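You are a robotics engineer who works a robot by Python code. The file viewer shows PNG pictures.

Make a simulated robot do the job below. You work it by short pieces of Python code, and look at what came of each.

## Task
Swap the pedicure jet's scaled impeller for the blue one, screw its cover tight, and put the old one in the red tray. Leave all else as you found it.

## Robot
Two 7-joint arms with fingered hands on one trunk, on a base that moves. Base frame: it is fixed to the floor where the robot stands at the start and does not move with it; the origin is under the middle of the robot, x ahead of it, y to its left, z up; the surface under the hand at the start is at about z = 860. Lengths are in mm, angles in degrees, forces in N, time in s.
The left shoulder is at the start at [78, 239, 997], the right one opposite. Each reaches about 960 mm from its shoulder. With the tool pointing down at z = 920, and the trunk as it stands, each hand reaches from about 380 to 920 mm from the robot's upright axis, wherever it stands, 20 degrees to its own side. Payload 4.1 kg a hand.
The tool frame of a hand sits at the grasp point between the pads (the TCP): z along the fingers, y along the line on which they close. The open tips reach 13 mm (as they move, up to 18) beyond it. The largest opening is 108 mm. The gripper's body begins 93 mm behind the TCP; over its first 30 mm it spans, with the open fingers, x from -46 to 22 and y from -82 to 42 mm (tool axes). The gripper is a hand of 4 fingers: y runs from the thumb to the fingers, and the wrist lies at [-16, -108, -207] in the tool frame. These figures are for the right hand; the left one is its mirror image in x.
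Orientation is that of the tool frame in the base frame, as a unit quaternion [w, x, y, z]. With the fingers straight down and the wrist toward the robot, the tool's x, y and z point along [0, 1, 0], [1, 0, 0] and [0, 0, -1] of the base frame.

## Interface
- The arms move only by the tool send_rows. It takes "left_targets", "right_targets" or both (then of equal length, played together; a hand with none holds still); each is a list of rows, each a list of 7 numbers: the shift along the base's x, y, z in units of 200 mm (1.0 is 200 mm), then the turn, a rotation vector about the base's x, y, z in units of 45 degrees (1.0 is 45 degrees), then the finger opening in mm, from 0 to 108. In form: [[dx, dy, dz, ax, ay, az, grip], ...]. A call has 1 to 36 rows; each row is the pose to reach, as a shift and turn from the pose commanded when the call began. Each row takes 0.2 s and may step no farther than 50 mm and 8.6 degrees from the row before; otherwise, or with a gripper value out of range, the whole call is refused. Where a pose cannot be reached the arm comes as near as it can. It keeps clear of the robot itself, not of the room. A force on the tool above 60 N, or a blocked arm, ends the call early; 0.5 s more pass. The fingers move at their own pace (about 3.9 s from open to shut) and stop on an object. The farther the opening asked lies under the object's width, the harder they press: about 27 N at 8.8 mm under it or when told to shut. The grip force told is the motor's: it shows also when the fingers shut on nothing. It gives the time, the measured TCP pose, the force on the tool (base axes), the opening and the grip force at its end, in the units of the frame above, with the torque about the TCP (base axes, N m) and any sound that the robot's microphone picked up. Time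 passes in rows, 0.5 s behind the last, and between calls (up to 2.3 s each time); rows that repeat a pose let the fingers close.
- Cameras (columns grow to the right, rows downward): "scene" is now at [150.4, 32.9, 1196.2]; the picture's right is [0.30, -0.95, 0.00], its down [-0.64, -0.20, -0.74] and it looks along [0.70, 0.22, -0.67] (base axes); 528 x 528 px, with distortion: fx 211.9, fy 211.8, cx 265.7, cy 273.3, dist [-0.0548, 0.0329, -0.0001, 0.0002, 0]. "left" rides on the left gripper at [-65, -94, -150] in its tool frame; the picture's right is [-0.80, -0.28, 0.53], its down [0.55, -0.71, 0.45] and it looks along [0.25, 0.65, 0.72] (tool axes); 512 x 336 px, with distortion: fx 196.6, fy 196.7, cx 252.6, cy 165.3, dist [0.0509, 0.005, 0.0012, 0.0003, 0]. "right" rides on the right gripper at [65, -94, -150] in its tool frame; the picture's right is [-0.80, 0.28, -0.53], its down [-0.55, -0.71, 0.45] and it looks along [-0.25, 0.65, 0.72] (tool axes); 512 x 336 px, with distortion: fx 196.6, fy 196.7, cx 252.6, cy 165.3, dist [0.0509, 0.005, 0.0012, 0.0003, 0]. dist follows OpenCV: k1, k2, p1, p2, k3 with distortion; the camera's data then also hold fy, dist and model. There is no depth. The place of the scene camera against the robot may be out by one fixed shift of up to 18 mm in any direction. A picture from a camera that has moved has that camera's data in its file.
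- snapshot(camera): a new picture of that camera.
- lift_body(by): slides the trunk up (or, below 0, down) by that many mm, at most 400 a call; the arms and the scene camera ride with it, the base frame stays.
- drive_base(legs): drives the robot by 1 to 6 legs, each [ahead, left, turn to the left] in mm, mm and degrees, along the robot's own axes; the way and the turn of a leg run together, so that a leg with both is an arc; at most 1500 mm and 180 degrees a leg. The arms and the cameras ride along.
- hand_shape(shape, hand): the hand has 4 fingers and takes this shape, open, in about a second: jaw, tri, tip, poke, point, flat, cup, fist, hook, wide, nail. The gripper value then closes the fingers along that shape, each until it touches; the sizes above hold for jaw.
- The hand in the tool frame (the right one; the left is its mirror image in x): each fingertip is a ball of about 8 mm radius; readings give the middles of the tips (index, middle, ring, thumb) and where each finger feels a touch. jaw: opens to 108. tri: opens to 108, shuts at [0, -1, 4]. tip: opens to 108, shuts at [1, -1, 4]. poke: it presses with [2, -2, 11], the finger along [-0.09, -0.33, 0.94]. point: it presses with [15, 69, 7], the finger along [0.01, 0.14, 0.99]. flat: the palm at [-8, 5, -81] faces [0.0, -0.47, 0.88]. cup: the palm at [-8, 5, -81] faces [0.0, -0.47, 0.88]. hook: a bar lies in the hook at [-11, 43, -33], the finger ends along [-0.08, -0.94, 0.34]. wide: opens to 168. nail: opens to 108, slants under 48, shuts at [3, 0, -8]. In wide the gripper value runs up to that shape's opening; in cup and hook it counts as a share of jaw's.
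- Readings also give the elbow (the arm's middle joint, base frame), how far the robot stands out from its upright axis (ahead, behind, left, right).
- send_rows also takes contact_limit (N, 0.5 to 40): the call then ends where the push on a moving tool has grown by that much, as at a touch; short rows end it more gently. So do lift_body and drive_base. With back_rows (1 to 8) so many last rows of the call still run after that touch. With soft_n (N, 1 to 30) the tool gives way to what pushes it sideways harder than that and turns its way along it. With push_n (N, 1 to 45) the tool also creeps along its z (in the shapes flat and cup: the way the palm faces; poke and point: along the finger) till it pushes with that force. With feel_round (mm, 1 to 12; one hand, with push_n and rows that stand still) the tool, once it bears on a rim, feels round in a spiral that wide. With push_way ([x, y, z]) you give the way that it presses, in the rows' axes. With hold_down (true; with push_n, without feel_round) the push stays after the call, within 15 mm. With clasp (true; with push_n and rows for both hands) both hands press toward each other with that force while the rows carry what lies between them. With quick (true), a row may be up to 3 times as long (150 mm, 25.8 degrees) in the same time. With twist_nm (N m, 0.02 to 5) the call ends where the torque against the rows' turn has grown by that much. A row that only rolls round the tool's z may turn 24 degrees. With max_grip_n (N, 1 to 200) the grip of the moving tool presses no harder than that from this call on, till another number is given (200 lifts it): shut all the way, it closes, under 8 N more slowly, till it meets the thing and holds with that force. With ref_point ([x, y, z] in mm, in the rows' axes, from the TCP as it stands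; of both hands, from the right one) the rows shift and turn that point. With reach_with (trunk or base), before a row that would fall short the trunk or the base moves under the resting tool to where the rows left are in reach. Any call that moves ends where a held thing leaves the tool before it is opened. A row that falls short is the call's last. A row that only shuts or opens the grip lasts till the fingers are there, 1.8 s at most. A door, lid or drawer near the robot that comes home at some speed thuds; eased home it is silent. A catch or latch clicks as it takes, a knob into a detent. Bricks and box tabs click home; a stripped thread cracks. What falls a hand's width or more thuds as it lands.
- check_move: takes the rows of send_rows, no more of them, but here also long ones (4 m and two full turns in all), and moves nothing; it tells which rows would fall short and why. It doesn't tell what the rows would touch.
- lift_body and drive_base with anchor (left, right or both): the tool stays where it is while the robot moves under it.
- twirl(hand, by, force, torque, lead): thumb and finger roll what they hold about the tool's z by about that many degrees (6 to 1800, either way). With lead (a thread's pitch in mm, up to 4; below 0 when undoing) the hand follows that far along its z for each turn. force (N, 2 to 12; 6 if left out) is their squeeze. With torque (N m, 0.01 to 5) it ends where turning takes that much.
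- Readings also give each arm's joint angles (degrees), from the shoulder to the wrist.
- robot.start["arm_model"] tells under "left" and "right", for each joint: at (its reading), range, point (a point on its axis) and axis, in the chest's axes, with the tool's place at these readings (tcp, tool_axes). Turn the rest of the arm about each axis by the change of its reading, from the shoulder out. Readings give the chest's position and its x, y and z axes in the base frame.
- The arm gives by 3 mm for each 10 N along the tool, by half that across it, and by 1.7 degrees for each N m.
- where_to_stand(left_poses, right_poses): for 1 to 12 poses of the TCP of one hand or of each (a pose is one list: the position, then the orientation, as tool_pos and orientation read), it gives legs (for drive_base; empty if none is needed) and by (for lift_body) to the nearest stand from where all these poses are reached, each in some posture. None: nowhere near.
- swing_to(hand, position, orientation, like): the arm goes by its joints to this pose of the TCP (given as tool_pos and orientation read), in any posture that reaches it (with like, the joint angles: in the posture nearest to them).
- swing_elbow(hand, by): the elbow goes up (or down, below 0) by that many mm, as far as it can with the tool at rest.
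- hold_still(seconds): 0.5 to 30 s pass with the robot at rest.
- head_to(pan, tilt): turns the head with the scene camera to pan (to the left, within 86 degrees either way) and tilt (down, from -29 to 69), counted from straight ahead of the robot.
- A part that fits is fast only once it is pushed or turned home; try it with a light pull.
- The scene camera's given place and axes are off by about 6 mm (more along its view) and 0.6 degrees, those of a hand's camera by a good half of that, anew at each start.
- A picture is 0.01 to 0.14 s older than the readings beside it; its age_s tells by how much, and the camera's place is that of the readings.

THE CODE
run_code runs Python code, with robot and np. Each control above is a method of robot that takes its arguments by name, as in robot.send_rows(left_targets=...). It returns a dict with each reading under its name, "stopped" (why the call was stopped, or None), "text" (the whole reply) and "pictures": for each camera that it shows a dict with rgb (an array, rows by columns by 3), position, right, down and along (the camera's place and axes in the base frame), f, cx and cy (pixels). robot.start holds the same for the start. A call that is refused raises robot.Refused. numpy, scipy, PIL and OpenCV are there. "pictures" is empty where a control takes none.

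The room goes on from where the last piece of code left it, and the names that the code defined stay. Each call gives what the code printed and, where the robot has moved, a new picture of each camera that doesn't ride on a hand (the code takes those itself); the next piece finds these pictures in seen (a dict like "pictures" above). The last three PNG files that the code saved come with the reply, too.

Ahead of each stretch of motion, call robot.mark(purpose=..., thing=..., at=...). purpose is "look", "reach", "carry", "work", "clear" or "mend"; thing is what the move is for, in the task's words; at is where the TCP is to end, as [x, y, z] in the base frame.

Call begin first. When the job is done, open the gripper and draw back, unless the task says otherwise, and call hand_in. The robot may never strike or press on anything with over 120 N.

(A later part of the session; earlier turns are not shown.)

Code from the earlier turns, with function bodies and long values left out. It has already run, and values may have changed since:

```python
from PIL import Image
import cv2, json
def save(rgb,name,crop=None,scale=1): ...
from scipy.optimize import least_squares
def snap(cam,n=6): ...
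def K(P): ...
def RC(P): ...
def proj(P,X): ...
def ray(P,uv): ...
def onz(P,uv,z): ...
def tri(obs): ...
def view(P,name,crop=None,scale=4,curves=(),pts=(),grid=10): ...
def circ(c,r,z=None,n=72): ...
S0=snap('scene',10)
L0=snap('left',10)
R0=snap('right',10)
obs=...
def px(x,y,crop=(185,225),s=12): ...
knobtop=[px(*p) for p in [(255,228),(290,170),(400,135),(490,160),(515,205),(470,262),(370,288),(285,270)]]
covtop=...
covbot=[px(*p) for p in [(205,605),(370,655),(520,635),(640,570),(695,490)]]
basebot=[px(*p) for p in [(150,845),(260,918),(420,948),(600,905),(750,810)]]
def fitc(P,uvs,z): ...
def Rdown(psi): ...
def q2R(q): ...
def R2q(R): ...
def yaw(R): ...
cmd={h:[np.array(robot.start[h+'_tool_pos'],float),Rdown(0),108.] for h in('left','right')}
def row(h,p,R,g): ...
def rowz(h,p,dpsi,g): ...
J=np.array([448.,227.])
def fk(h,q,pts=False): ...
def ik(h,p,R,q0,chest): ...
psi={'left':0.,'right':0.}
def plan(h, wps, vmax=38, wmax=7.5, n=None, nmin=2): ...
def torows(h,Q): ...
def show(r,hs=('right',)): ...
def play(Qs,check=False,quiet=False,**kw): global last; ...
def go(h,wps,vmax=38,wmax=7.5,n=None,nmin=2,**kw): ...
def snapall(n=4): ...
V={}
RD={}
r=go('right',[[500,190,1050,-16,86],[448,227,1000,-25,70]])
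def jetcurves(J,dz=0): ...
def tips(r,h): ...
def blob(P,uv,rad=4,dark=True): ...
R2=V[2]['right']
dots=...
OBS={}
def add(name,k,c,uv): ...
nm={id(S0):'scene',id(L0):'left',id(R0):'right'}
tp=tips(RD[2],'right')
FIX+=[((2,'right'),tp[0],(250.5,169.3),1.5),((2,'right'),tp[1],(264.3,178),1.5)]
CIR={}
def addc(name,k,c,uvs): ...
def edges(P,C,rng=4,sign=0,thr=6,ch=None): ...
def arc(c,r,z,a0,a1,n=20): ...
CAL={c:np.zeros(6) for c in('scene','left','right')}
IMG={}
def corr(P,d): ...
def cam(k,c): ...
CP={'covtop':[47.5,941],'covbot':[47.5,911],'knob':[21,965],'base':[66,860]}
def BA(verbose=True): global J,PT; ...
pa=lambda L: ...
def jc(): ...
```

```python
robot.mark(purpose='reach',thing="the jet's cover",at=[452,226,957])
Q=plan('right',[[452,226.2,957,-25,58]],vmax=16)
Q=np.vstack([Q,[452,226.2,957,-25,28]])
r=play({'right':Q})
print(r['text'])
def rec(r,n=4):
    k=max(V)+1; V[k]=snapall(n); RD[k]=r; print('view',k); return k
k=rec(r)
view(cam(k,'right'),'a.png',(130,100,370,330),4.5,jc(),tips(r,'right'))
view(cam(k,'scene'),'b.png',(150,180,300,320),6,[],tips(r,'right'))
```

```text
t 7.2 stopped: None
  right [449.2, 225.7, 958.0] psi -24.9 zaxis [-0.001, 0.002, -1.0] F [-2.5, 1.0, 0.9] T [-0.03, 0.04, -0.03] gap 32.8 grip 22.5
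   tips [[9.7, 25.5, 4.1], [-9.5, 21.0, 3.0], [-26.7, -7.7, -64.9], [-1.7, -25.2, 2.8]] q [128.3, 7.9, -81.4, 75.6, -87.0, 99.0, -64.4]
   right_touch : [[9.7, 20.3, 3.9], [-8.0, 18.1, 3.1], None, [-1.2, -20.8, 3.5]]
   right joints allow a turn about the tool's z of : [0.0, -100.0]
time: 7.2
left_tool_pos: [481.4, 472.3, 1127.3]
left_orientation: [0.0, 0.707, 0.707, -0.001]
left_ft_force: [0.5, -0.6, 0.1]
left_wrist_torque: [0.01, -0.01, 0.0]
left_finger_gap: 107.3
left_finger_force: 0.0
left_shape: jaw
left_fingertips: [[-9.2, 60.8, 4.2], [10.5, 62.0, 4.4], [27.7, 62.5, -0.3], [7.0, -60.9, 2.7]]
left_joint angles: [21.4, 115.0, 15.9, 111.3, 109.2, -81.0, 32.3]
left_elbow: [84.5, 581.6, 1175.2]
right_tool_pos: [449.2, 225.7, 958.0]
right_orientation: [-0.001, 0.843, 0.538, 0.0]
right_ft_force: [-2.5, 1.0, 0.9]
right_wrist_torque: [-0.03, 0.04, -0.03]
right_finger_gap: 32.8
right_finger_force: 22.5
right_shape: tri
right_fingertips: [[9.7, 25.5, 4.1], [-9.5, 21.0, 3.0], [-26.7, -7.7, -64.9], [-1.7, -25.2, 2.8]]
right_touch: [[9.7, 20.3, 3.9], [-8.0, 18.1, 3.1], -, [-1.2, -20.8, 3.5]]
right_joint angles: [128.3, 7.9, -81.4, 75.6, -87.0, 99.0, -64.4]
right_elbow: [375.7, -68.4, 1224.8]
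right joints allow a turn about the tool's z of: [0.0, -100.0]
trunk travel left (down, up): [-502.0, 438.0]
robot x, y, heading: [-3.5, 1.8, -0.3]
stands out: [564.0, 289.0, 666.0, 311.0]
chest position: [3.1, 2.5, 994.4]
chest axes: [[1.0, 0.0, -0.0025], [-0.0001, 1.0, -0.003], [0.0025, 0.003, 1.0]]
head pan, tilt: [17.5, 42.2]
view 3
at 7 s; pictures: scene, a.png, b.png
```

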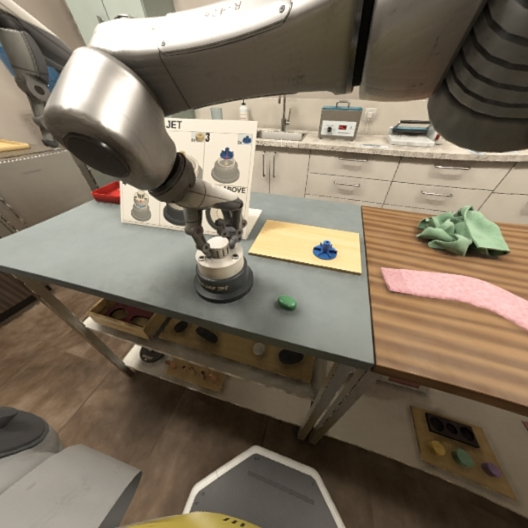

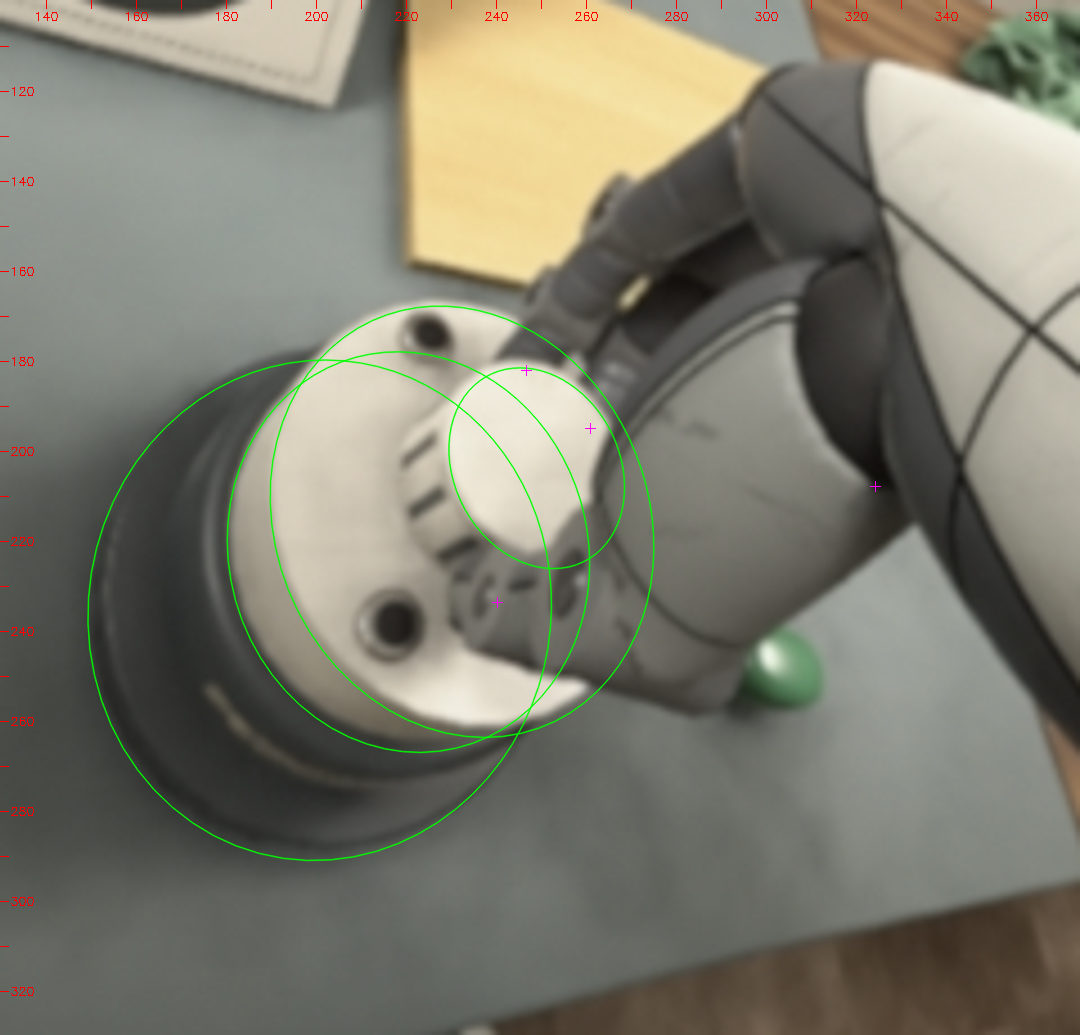

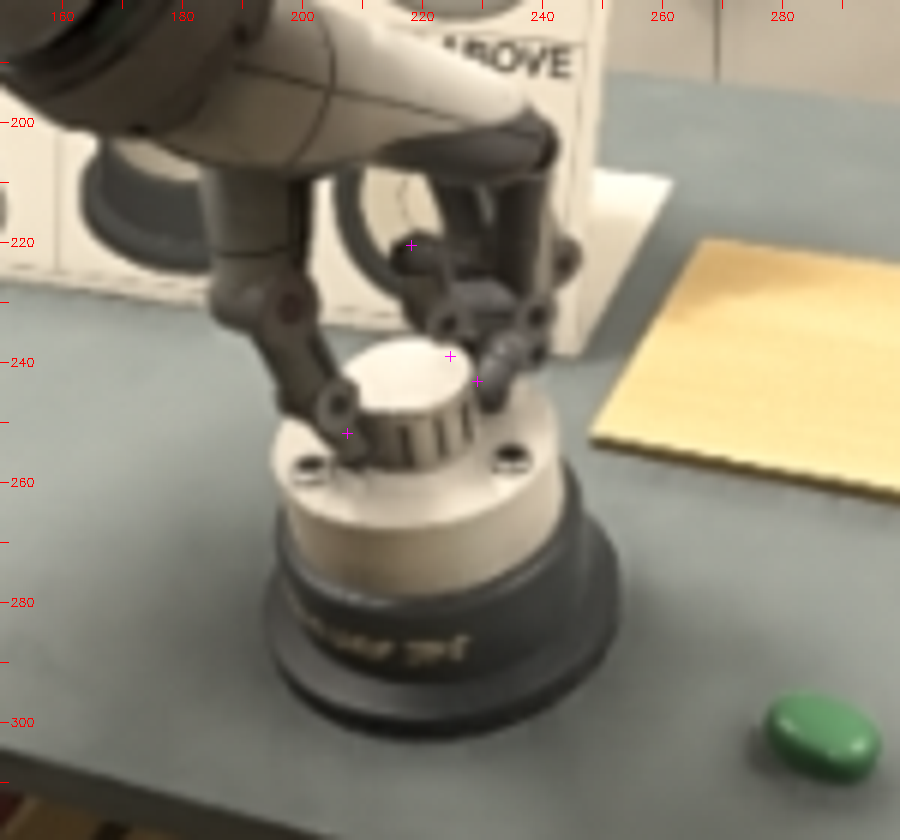

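```python
def tool2(ps,v): return Rdown(ps).apply([v[0],v[1],0])
def turnrows(h,off,a1,g,dz=0,step=8,n=None):
    a0=psi[h]; c=cmd[h][0]+tool2(a0,off)
    N=n or int(np.ceil(abs(a1-a0)/step))+1
    v=np.minimum(1,np.minimum(np.arange(1,N+1),np.arange(N,0,-1))/2.); u=np.cumsum(v)/v.sum()
    return np.array([[*(c-tool2(a0+(a1-a0)*t,off)+[0,0,dz*t]),a0+(a1-a0)*t,g] for t in u])
robot.mark(purpose='work',thing="the jet's cover (unscrew)",at=[452,226,957])
r=play({'right':turnrows('right',(2.5,0),-5,20,0.2,step=5)},twist_nm=1.2)
k=rec(r)
view(cam(k,'right'),'a.png',(130,100,370,330),4.5,jc(),tips(r,'right'))
Image.fromarray(np.hstack([view(cam(j,'scene'),None,(185,210,265,310),7) for j in(k-1,k)])).save('b.png')
```

```text
t 9.1 stopped: None
  right [449.3, 224.7, 957.8] psi -5.5 zaxis [-0.0, -0.003, -1.0] F [-1.6, 2.0, -0.5] T [0.01, -0.05, -0.25] gap 31.2 grip 27.3
   tips [[9.5, 25.0, 4.0], [-8.6, 21.9, 3.2], [-27.4, -4.3, -70.8], [-1.7, -25.2, 2.8]] q [126.1, 13.0, -79.2, 83.8, -92.3, 90.3, -77.6]
   right_touch : [[8.6, 20.5, 4.4], [-6.3, 18.5, 3.4], None, [-2.0, -20.3, 3.3]]
   right joints allow a turn about the tool's z of : [10.0, -80.0]
view 4
at 9 s; pictures: scene, a.png, b.png
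```

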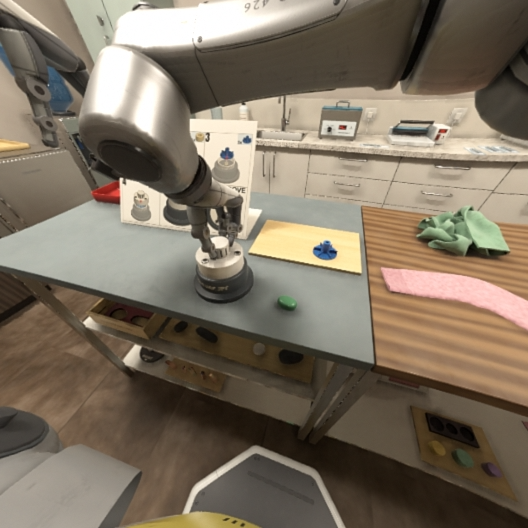

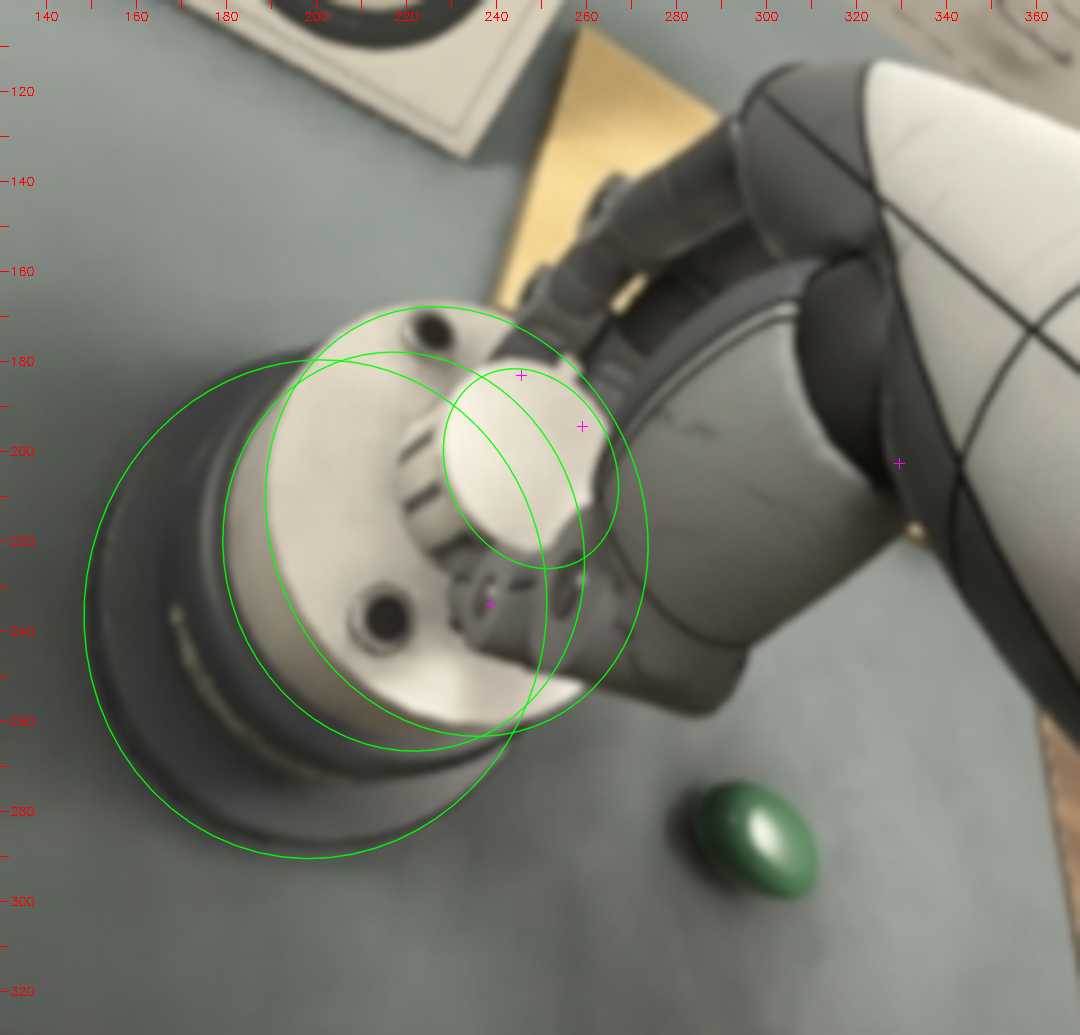

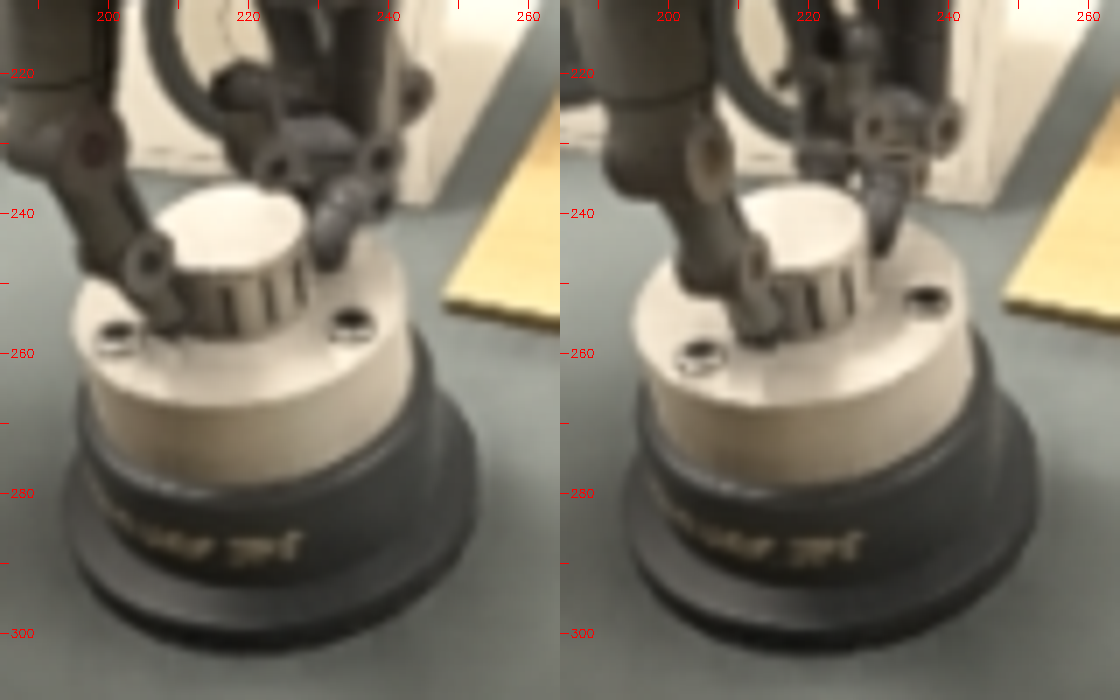

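```python
def knobc(r,h='right',R=None):
    T=np.array(r[h+'_fingertips'])[[0,1,3],:2]
    s=least_squares(lambda p:np.linalg.norm(T-p[:2],axis=1)-p[2],[0,0,25]).x
    w=q2R(r[h+'_orientation']).apply([s[0],s[1],0])+r[h+'_tool_pos']
    print('held centre tool',s,'base',w); return s,w
knobc(r)
Q=turnrows('right',(2.5,0),75,20,0.9,step=10)
play({'right':Q},check=True)
r=play({'right':Q},twist_nm=1.0)
knobc(r); print(cmd['right'][0])
k=rec(r)
view(cam(k,'right'),'a.png',None,2.2,jc(),tips(r,'right'),grid=20)
Image.fromarray(np.hstack([view(cam(j,'scene'),None,(185,210,265,310),7) for j in(k-1,k)])).save('b.png')
```

```text
held centre tool [ 4.51 -0.24 25.72] base [449.5  229.21 957.79]
every row is in reach
right fingertips at the last pose, as now bent (base frame): [[451.0, 253.0, 955.0], [468.0, 245.0, 956.0], [479.0, 216.0, 1030.0], [450.0, 202.0, 956.0]]
t 11.4 stopped: None
  right [454.5, 226.7, 958.9] psi 74.7 zaxis [0.0, 0.0, -1.0] F [-1.3, 2.2, 0.2] T [0.08, -0.04, -0.02] gap 30.5 grip 26.1
   tips [[9.5, 25.0, 4.0], [-8.6, 21.9, 3.2], [-27.4, -4.3, -70.8], [-1.7, -25.2, 2.8]] q [103.9, 23.4, -66.2, 88.0, -84.4, 61.9, -165.0]
   right_touch : [[9.8, 21.1, 4.0], [-6.4, 18.2, 3.2], None, [-0.6, -19.0, 2.7]]
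   right joints allow a turn about the tool's z of : [90.0, 0.0]
held centre tool [ 4.51 -0.24 25.72] base [450.09 227.66 958.9 ]
[455.47 227.82 958.1 ]
view 5
at 11 s; pictures: scene, a.png, b.png
```

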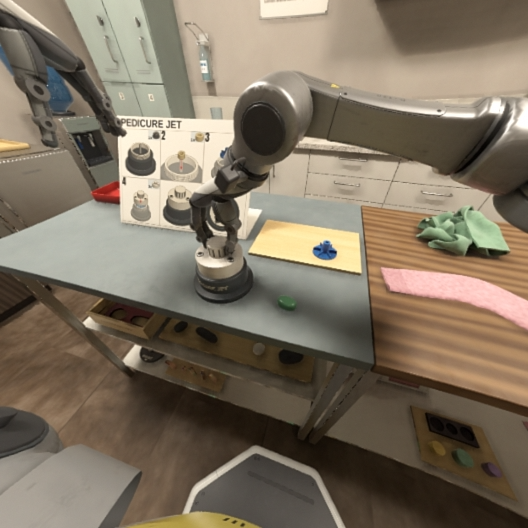

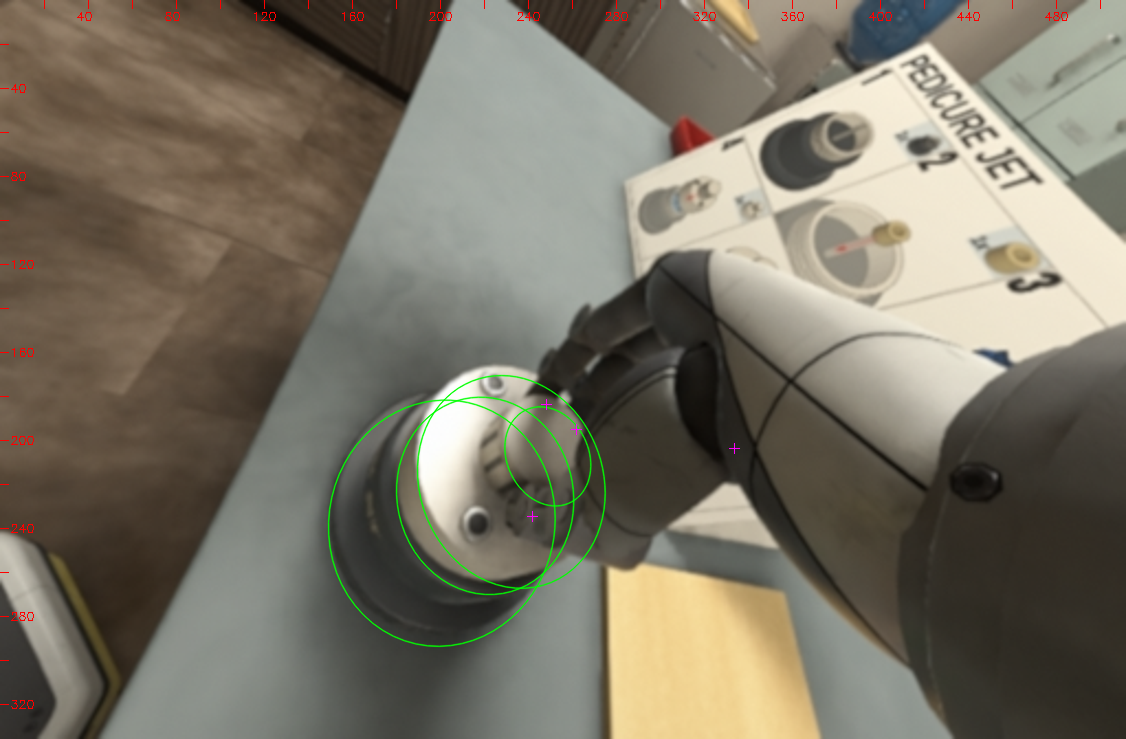

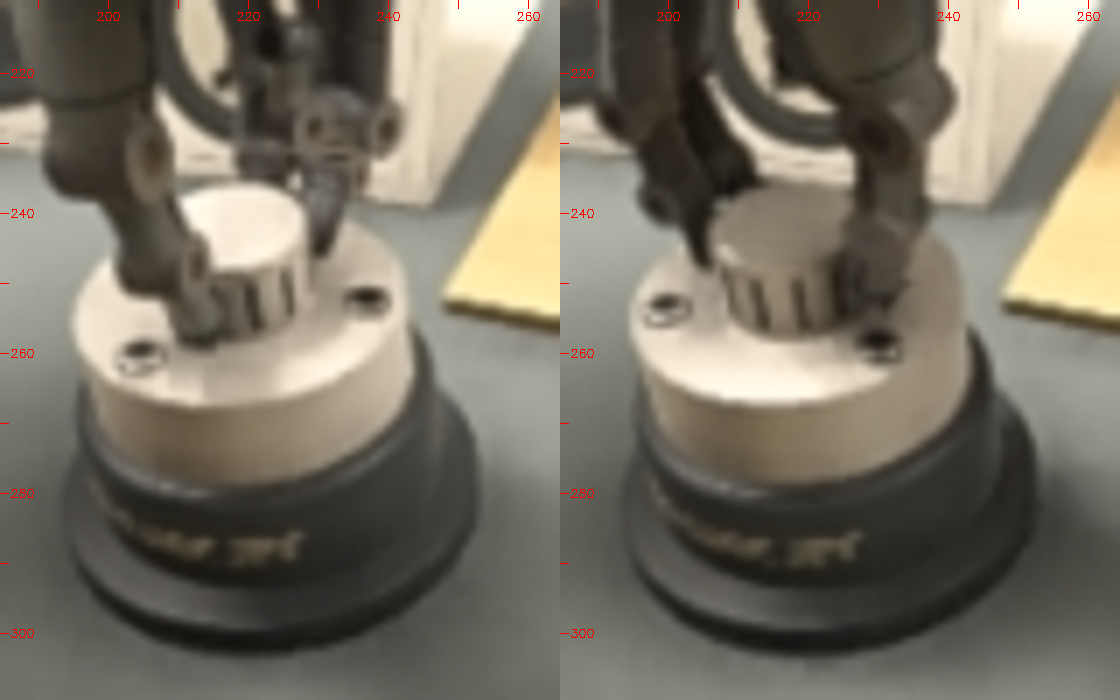

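```python
CC=np.array([452.6,229.1]); OFF=(2.5,0.3)
def at(a,z,g,c=None,off=None):
    c=CC if c is None else c; off=OFF if off is None else off
    return [*(np.array([*c,z])-tool2(a,off)),a,g]
def sweep(a0,a1,z0,z1,g0,g1,step):
    N=int(np.ceil(abs(a1-a0)/step))+1
    v=np.minimum(1,np.minimum(np.arange(1,N+1),np.arange(N,0,-1))/2.); u=np.cumsum(v)/v.sum()
    return [at(a0+(a1-a0)*t,z0+(z1-z0)*t,g0+(g1-g0)*t) for t in u]
def regrip(a1,z1,gopen=54):
    h='right'; a0=psi[h]
    Q=[[*cmd[h][0],a0,gopen]]+sweep(a0,a1,cmd[h][0][2],z1,gopen,gopen,15)+[at(a1,z1,20)]
    return play({h:np.array(Q)})
def nozzles(k,c='scene',z=941,guess=None):
    P=cam(k,c); g=P['rgb'].astype(float).mean(2)
    from scipy.ndimage import map_coordinates
    out=[]
    for a in (guess,guess+120,guess+240):
        uv=proj(P,[[J[0]+37*np.cos(np.radians(a)),J[1]+37*np.sin(np.radians(a)),z]])[0]
        b=blob(P,uv,2.5 if c=='scene' else 5); X=onz(P,b,z)[:2]-J
        out.append((round(np.degrees(np.arctan2(X[1],X[0]))%120,1),round(np.linalg.norm(X),1)))
    return out
print(nozzles(0,guess=21),nozzles(5,guess=119))
r=regrip(-25,958); knobc(r); k=rec(r,2); print(nozzles(k,guess=119))
if not r['stopped']:
    r=play({'right':np.array(sweep(-25,75,958,960.5,20,20,12))},twist_nm=0.8); knobc(r)
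    k=rec(r); print(nozzles(k,guess=219,z=943))
    view(cam(k,'right'),'a.png',(130,100,370,330),4,[],tips(r,'right'))
    Image.fromarray(np.hstack([view(cam(j,'scene'),None,(185,210,265,310),7) for j in(k-1,k)])).save('b.png')
```

```text
[(np.float64(0.6), np.float64(13.1)), (np.float64(22.2), np.float64(36.5)), (np.float64(23.0), np.float64(36.8))] [(np.float64(118.0), np.float64(37.0)), (np.float64(5.6), np.float64(34.6)), (np.float64(3.7), np.float64(54.1))]
t 16.2 stopped: None
  right [446.9, 226.5, 958.5] psi -24.7 zaxis [-0.004, 0.002, -1.0] F [-3.5, 0.4, -0.1] T [-0.01, -0.01, -0.01] gap 33.1 grip 27.4
   tips [[9.5, 25.0, 4.0], [-8.3, 23.7, 2.6], [-27.1, -6.9, -65.1], [-0.6, -23.5, 3.5]] q [126.5, 7.7, -78.7, 75.8, -89.4, 101.3, -64.4]
   right_touch : [[8.5, 20.8, 4.2], [-8.0, 19.2, 1.5], None, [-0.5, -18.9, 3.0]]
   right joints allow a turn about the tool's z of : [0.0, -100.0]
held centre tool [ 2.29  1.2  24.87] base [448.95 228.08 958.5 ]
view 6
[(np.float64(109.1), np.float64(30.6)), (np.float64(14.6), np.float64(15.4)), (np.float64(3.4), np.float64(52.8))]
t 18.7 stopped: None
  right [453.3, 226.9, 959.9] psi 74.9 zaxis [0.002, 0.002, -1.0] F [0.3, -3.8, -3.1] T [-0.04, 0.01, -0.05] gap 30.7 grip 27.1
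   tips [[10.3, 24.4, 4.6], [-8.3, 23.7, 2.6], [-27.5, -4.0, -70.7], [-0.6, -23.5, 3.5]] q [103.4, 23.2, -65.4, 88.1, -85.1, 62.5, -165.0]
   right_touch : [[9.8, 20.9, 5.4], [-7.9, 19.2, 1.4], None, [0.8, -18.6, 3.1]]
   right joints allow a turn about the tool's z of : [90.0, 0.0]
held centre tool [ 1.86  1.13 24.75] base [451.79 228.47 959.9 ]
view 7
[(np.float64(111.8), np.float64(18.9)), (np.float64(0.9), np.float64(48.2)), (np.float64(77.8), np.float64(36.4))]
at 19 s; pictures: scene, a.png, b.png
```

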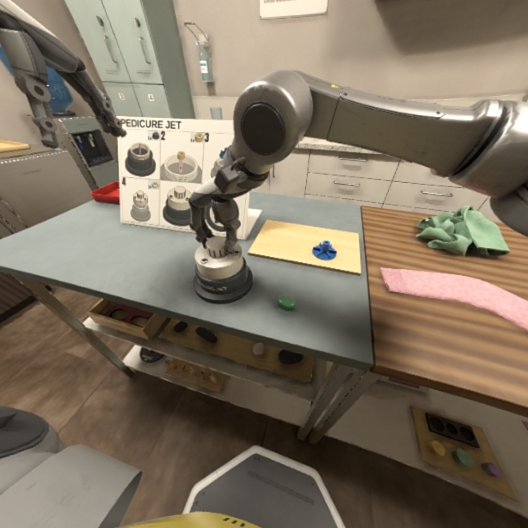

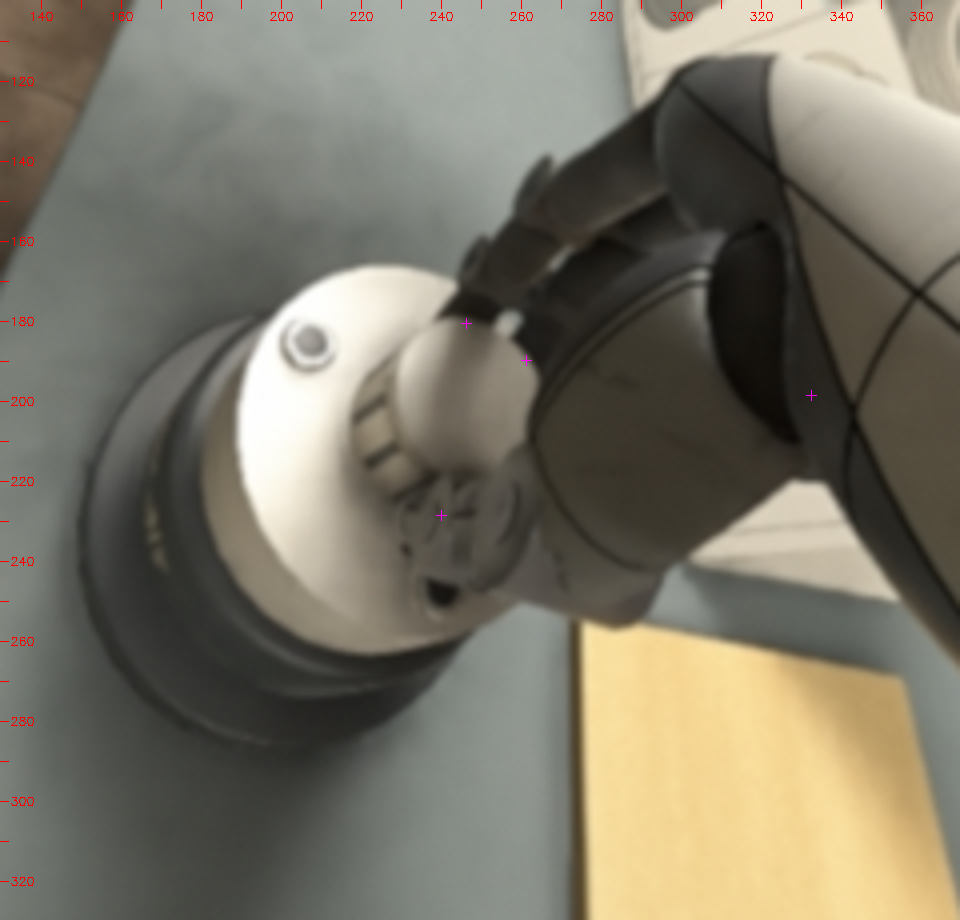

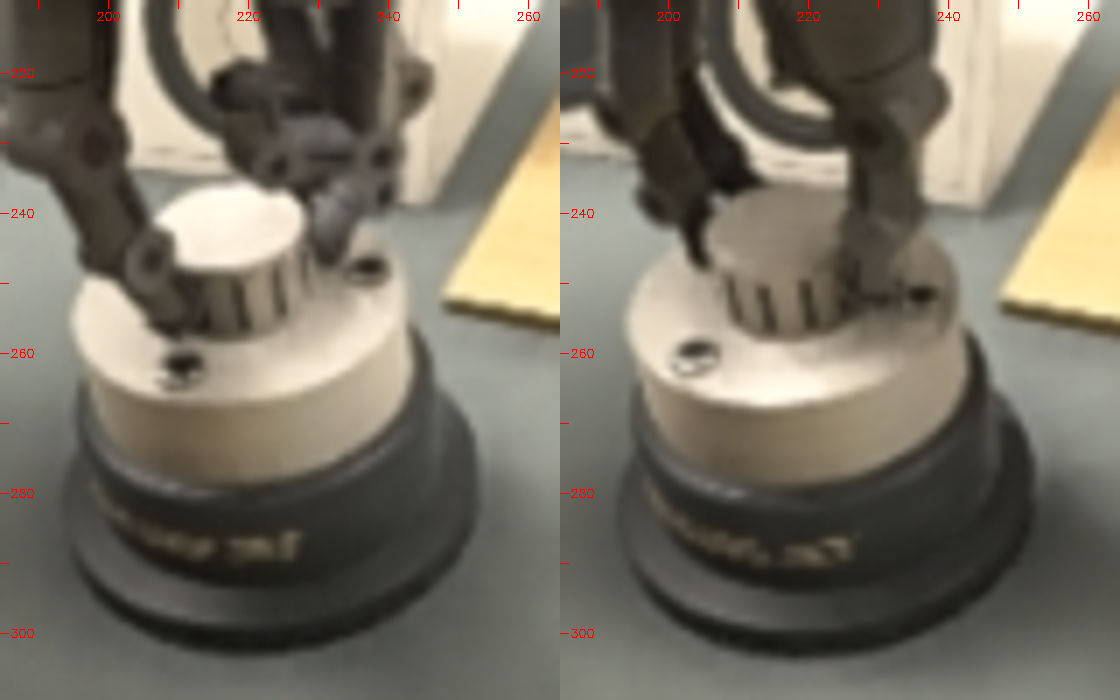

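```python
def regrip(a1,z1,gopen=56,up=7):
    h='right'; a0=psi[h]; z0=cmd[h][0][2]
    Q=[[*cmd[h][0],a0,gopen]]+[at(a0+np.sign(a1-a0)*2,z0+up*.8,gopen)]+sweep(a0+np.sign(a1-a0)*2,a1,z0+up,z1+up*.7,gopen,gopen,15)+[at(a1,z1,gopen-4),at(a1,z1,20)]
    return play({h:np.array(Q)})
def noz(k,c,uv,z=941):
    P=cam(k,c); X=onz(P,blob(P,uv,2.5 if c=='scene' else 5),z)[:2]-J
    return round(float(np.degrees(np.arctan2(X[1],X[0]))%360),1),round(float(np.linalg.norm(X)),1)
print(noz(6,'scene',(211,261)),noz(7,'scene',(204,260)))
r=regrip(-25,961); knobc(r); k=rec(r,2)
if not r['stopped']:
    r=play({'right':np.array(sweep(-25,75,961,963.5,20,20,12))},twist_nm=0.8); knobc(r)
    k=rec(r)
    view(cam(k,'right'),'a.png',(130,100,370,330),4,[],tips(r,'right'))
    Image.fromarray(np.hstack([view(cam(j,'scene'),None,(185,210,265,310),6) for j in(k-2,k-1,k)])).save('b.png')
```

```text
(182.2, 35.7) (157.0, 34.9)
t 24.3 stopped: None
  right [449.0, 226.4, 961.2] psi -25.0 zaxis [-0.004, -0.0, -1.0] F [-1.7, -1.5, 0.3] T [0.02, 0.01, 0.05] gap 33.7 grip 26.8
   tips [[10.3, 24.4, 4.0], [-9.6, 21.6, 2.8], [-26.2, -7.4, -64.6], [-2.3, -24.5, 1.8]] q [127.1, 7.7, -79.2, 75.2, -88.8, 101.0, -64.8]
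   right_touch : [[8.9, 19.9, 3.6], [-7.1, 17.8, 2.6], None, [0.1, -19.6, 2.0]]
   right joints allow a turn about the tool's z of : [0.0, -100.0]
held centre tool [ 3.58  0.06 25.25] base [450.57 229.62 961.19]
view 8
t 26.8 stopped: None
  right [454.0, 226.5, 963.3] psi 74.8 zaxis [0.006, -0.001, -1.0] F [0.1, 0.5, -2.0] T [-0.01, -0.02, -0.01] gap 30.8 grip 26.8
   tips [[9.7, 24.8, 3.4], [-9.8, 23.7, 3.7], [-26.7, -5.3, -71.3], [-2.3, -24.8, 3.5]] q [103.9, 23.3, -65.5, 88.1, -84.7, 62.4, -164.9]
   right_touch : [[7.2, 20.6, 4.0], [-6.1, 19.2, 4.1], None, [-0.2, -19.4, 2.2]]
   right joints allow a turn about the tool's z of : [90.0, 0.0]
held centre tool [ 1.28  0.58 25.64] base [452.91 227.4  963.29]
view 9
at 27 s; pictures: scene, a.png, b.png
```

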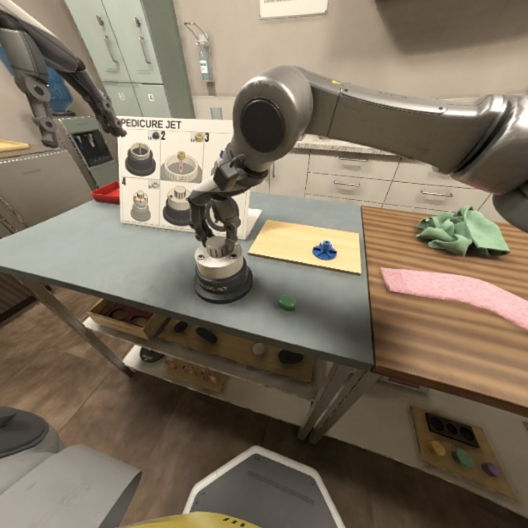

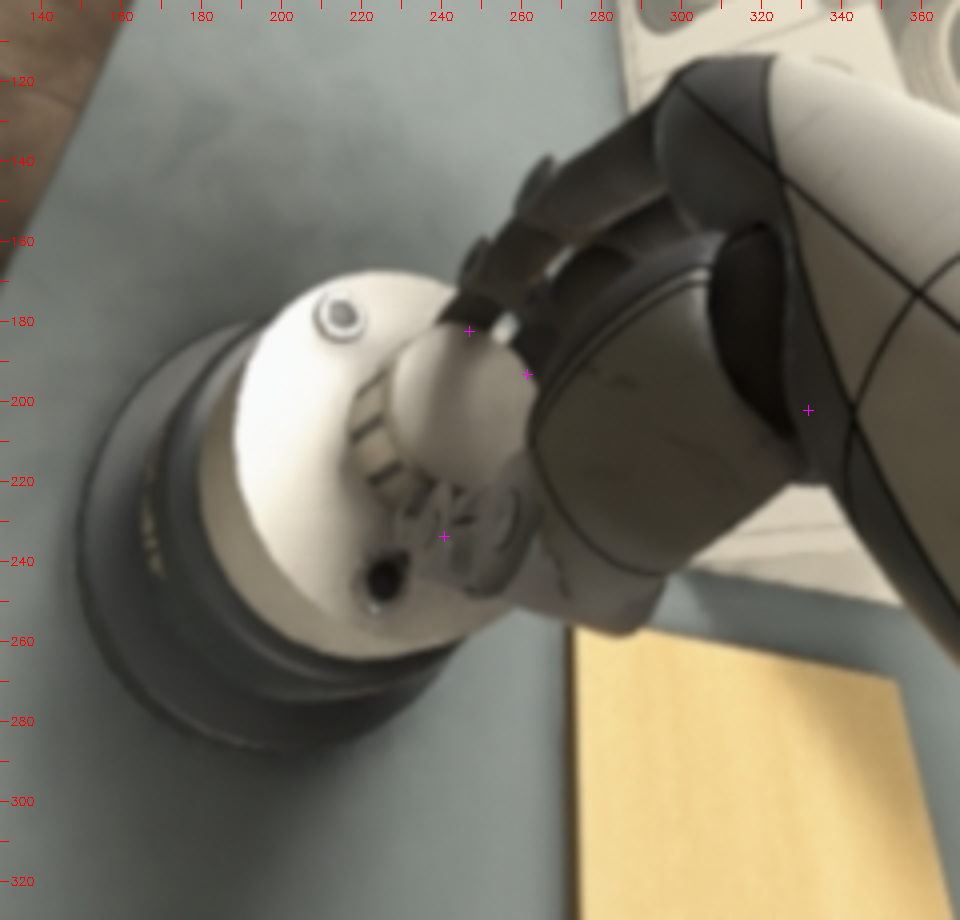

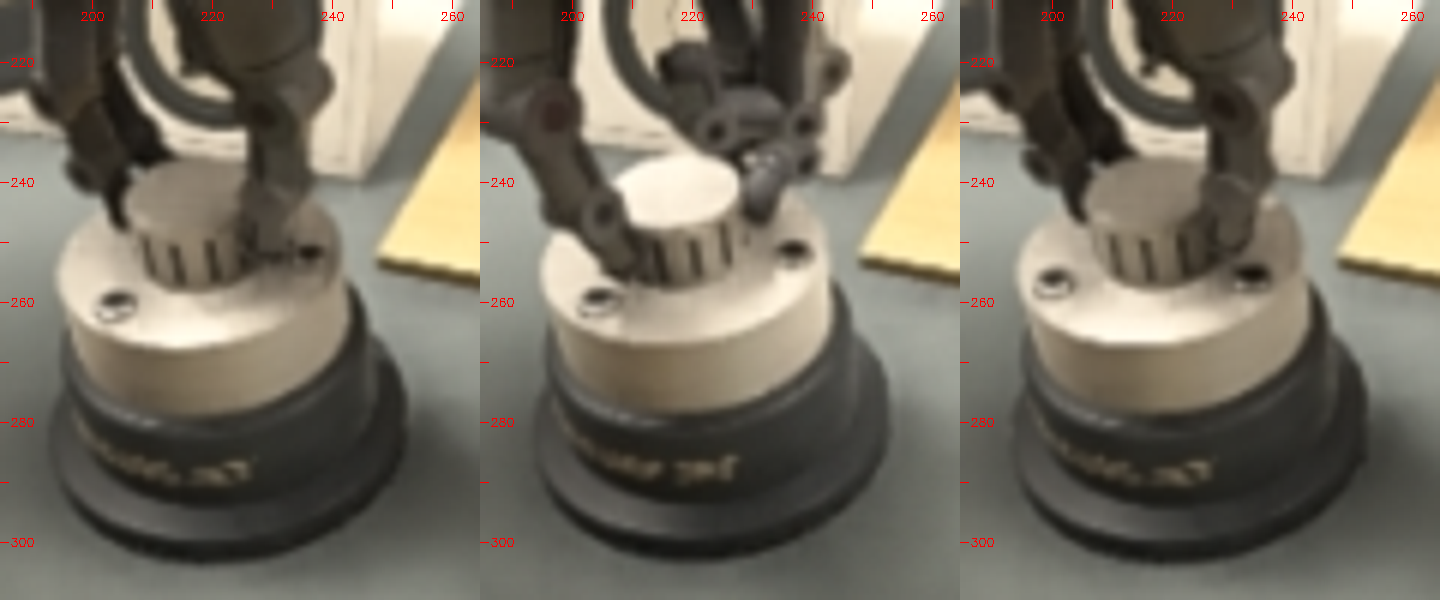

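```python
r=regrip(-25,961.5); knobc(r); k=rec(r,2)
if not r['stopped']:
    r=play({'right':np.array(sweep(-25,75,961.5,963.5,20,20,12)+[at(75,965.5,20),at(75,966.5,20)])},twist_nm=0.8); knobc(r)
    k=rec(r)
    view(cam(k,'right'),'a.png',(130,100,370,330),4,[],tips(r,'right'))
    Image.fromarray(np.hstack([view(cam(j,'scene'),None,(185,210,265,310),6) for j in(k-2,k-1,k)])).save('b.png')
```

```text
t 32.0 stopped: None
  right [448.6, 224.1, 961.7] psi -25.2 zaxis [-0.002, -0.001, -1.0] F [-0.6, -1.2, -0.1] T [-0.04, 0.02, -0.11] gap 31.4 grip 27.6
   tips [[9.7, 24.8, 3.4], [-8.8, 21.9, 2.6], [-26.5, -8.3, -65.1], [-2.3, -24.8, 3.5]] q [127.3, 7.9, -79.4, 75.6, -88.5, 100.9, -64.3]
   right_touch : [[10.4, 21.8, 3.7], [-6.4, 18.6, 2.7], None, [-1.1, -20.0, 3.3]]
   right joints allow a turn about the tool's z of : [0.0, -100.0]
held centre tool [ 4.13 -0.1  25.52] base [450.26 227.88 961.69]
view 10
t 34.9 stopped: None
  right [455.9, 227.5, 963.0] psi 74.9 zaxis [0.002, -0.002, -1.0] F [0.5, -1.9, -14.1] T [0.01, -0.02, -0.08] gap 28.8 grip 26.9
   tips [[10.3, 25.8, 4.8], [-10.4, 22.0, 3.8], [-26.9, -5.0, -71.0], [-2.3, -24.8, 3.5]] q [104.2, 23.5, -66.0, 88.0, -84.1, 62.1, -165.2]
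   right_touch : [[8.0, 21.5, 5.4], [-7.2, 17.6, 4.8], None, [-1.0, -19.6, 3.3]]
   right joints allow a turn about the tool's z of : [90.0, 0.0]
held centre tool [ 4.26  0.44 26.07] base [451.9  229.03 962.99]
view 11
at 35 s; pictures: scene, a.png, b.png
```

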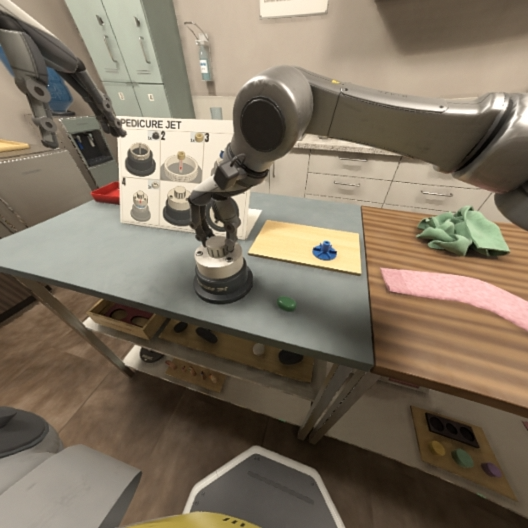

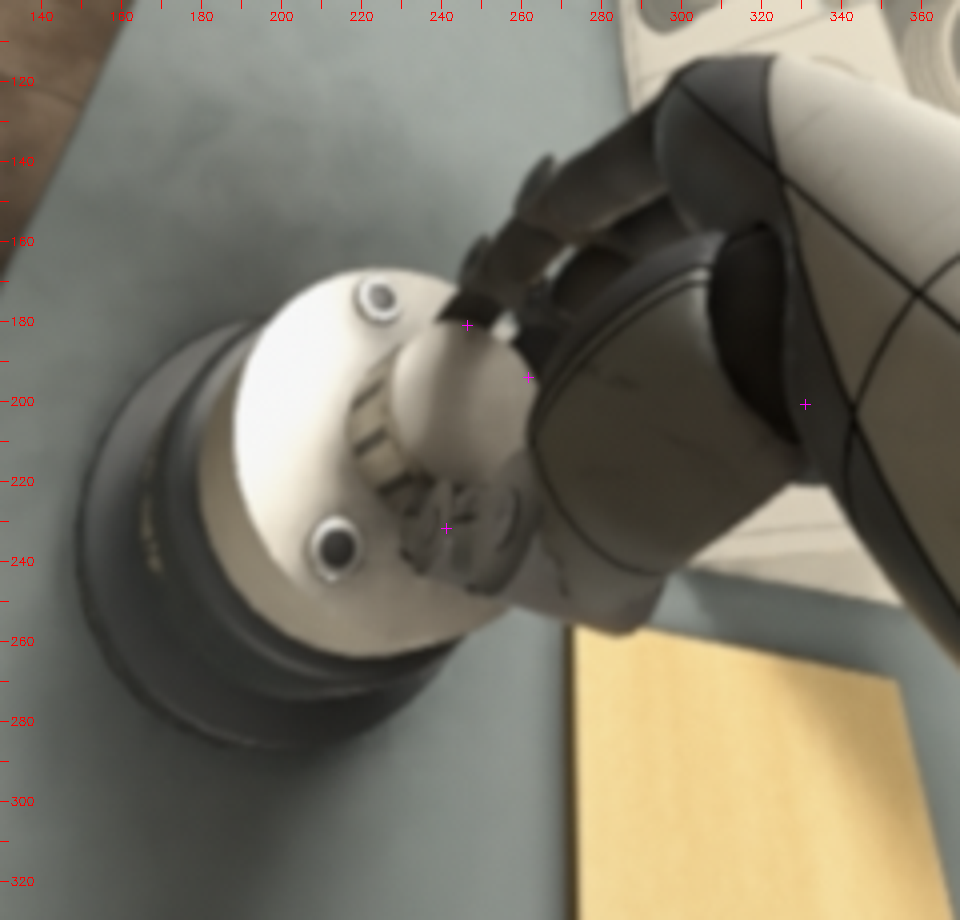

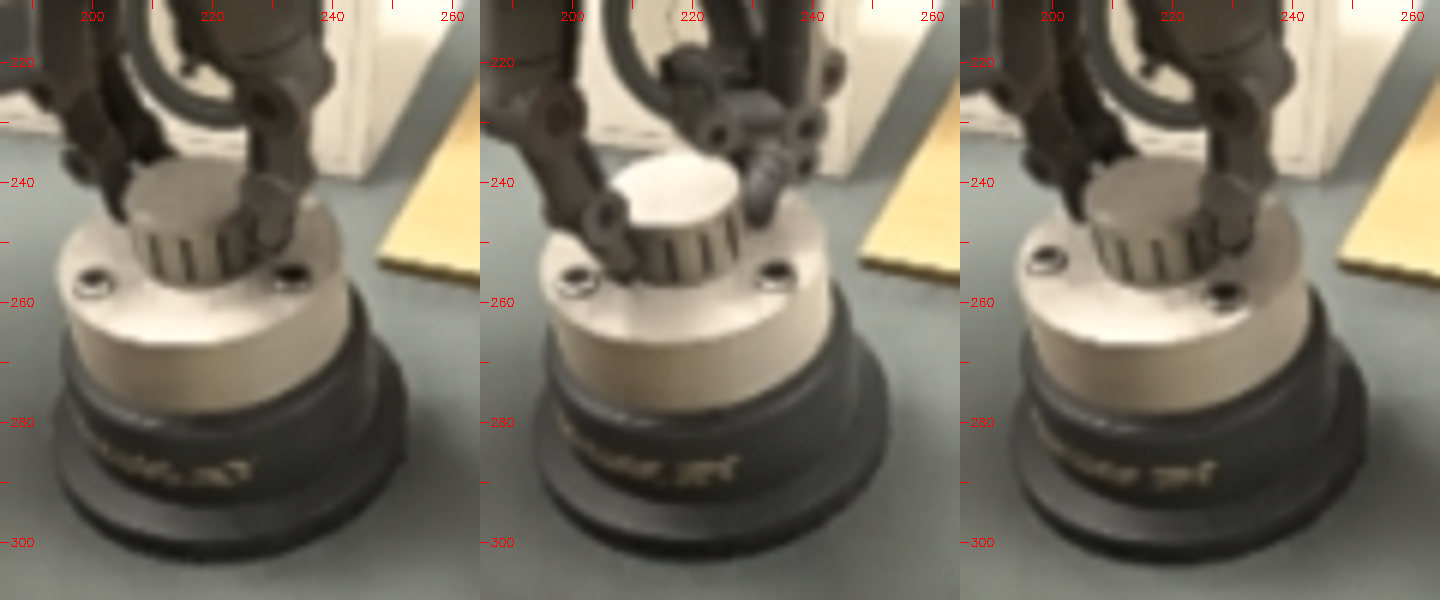

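```python
def stroke_off(z):
    global r,k
    r=regrip(-25,z,up=6); knobc(r); k=rec(r,2)
    if not r['stopped']:
        r=play({'right':np.array(sweep(-25,75,z,z+3.5,20,20,12))},twist_nm=0.8); knobc(r)
        k=rec(r)
        view(cam(k,'right'),'a.png',(130,100,370,330),4,[],tips(r,'right'))
        Image.fromarray(np.hstack([view(cam(j,'scene'),None,(185,210,265,310),6) for j in(k-2,k-1,k)])).save('b.png')
stroke_off(962)
```

```text
t 40.8 stopped: None
  right [449.3, 224.9, 963.6] psi -24.9 zaxis [-0.003, 0.001, -1.0] F [-1.8, -1.0, -0.4] T [0.08, 0.05, 0.05] gap 31.1 grip 27.1
   tips [[10.3, 25.2, 4.8], [-10.6, 24.4, 2.7], [-26.9, -7.0, -63.9], [-2.4, -24.4, 3.2]] q [126.3, 7.6, -78.2, 75.2, -89.8, 102.0, -64.8]
   right_touch : [[8.8, 19.7, 4.4], [-9.3, 18.3, 3.2], None, [-1.4, -19.4, 2.9]]
   right joints allow a turn about the tool's z of : [0.0, -100.0]
held centre tool [ 0.75  1.22 25.81] base [450.72 225.07 963.6 ]
view 12
t 43.3 stopped: None
  right [454.6, 227.2, 965.3] psi 75.1 zaxis [0.0, 0.0, -1.0] F [-1.3, 0.3, -4.1] T [0.03, -0.01, -0.02] gap 28.9 grip 26.9
   tips [[8.8, 24.4, 3.7], [-9.6, 23.4, 4.4], [-26.5, -4.1, -71.0], [-2.4, -24.4, 3.2]] q [103.8, 23.3, -65.4, 87.8, -84.2, 62.5, -165.5]
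   right_touch : [[9.0, 20.3, 4.0], [-8.0, 18.2, 4.4], None, [-0.9, -18.8, 3.1]]
   right joints allow a turn about the tool's z of : [90.0, 0.0]
held centre tool [ 0.87  0.53 25.15] base [453.9  227.94 965.3 ]
view 13
at 43 s; pictures: scene, a.png, b.png
```

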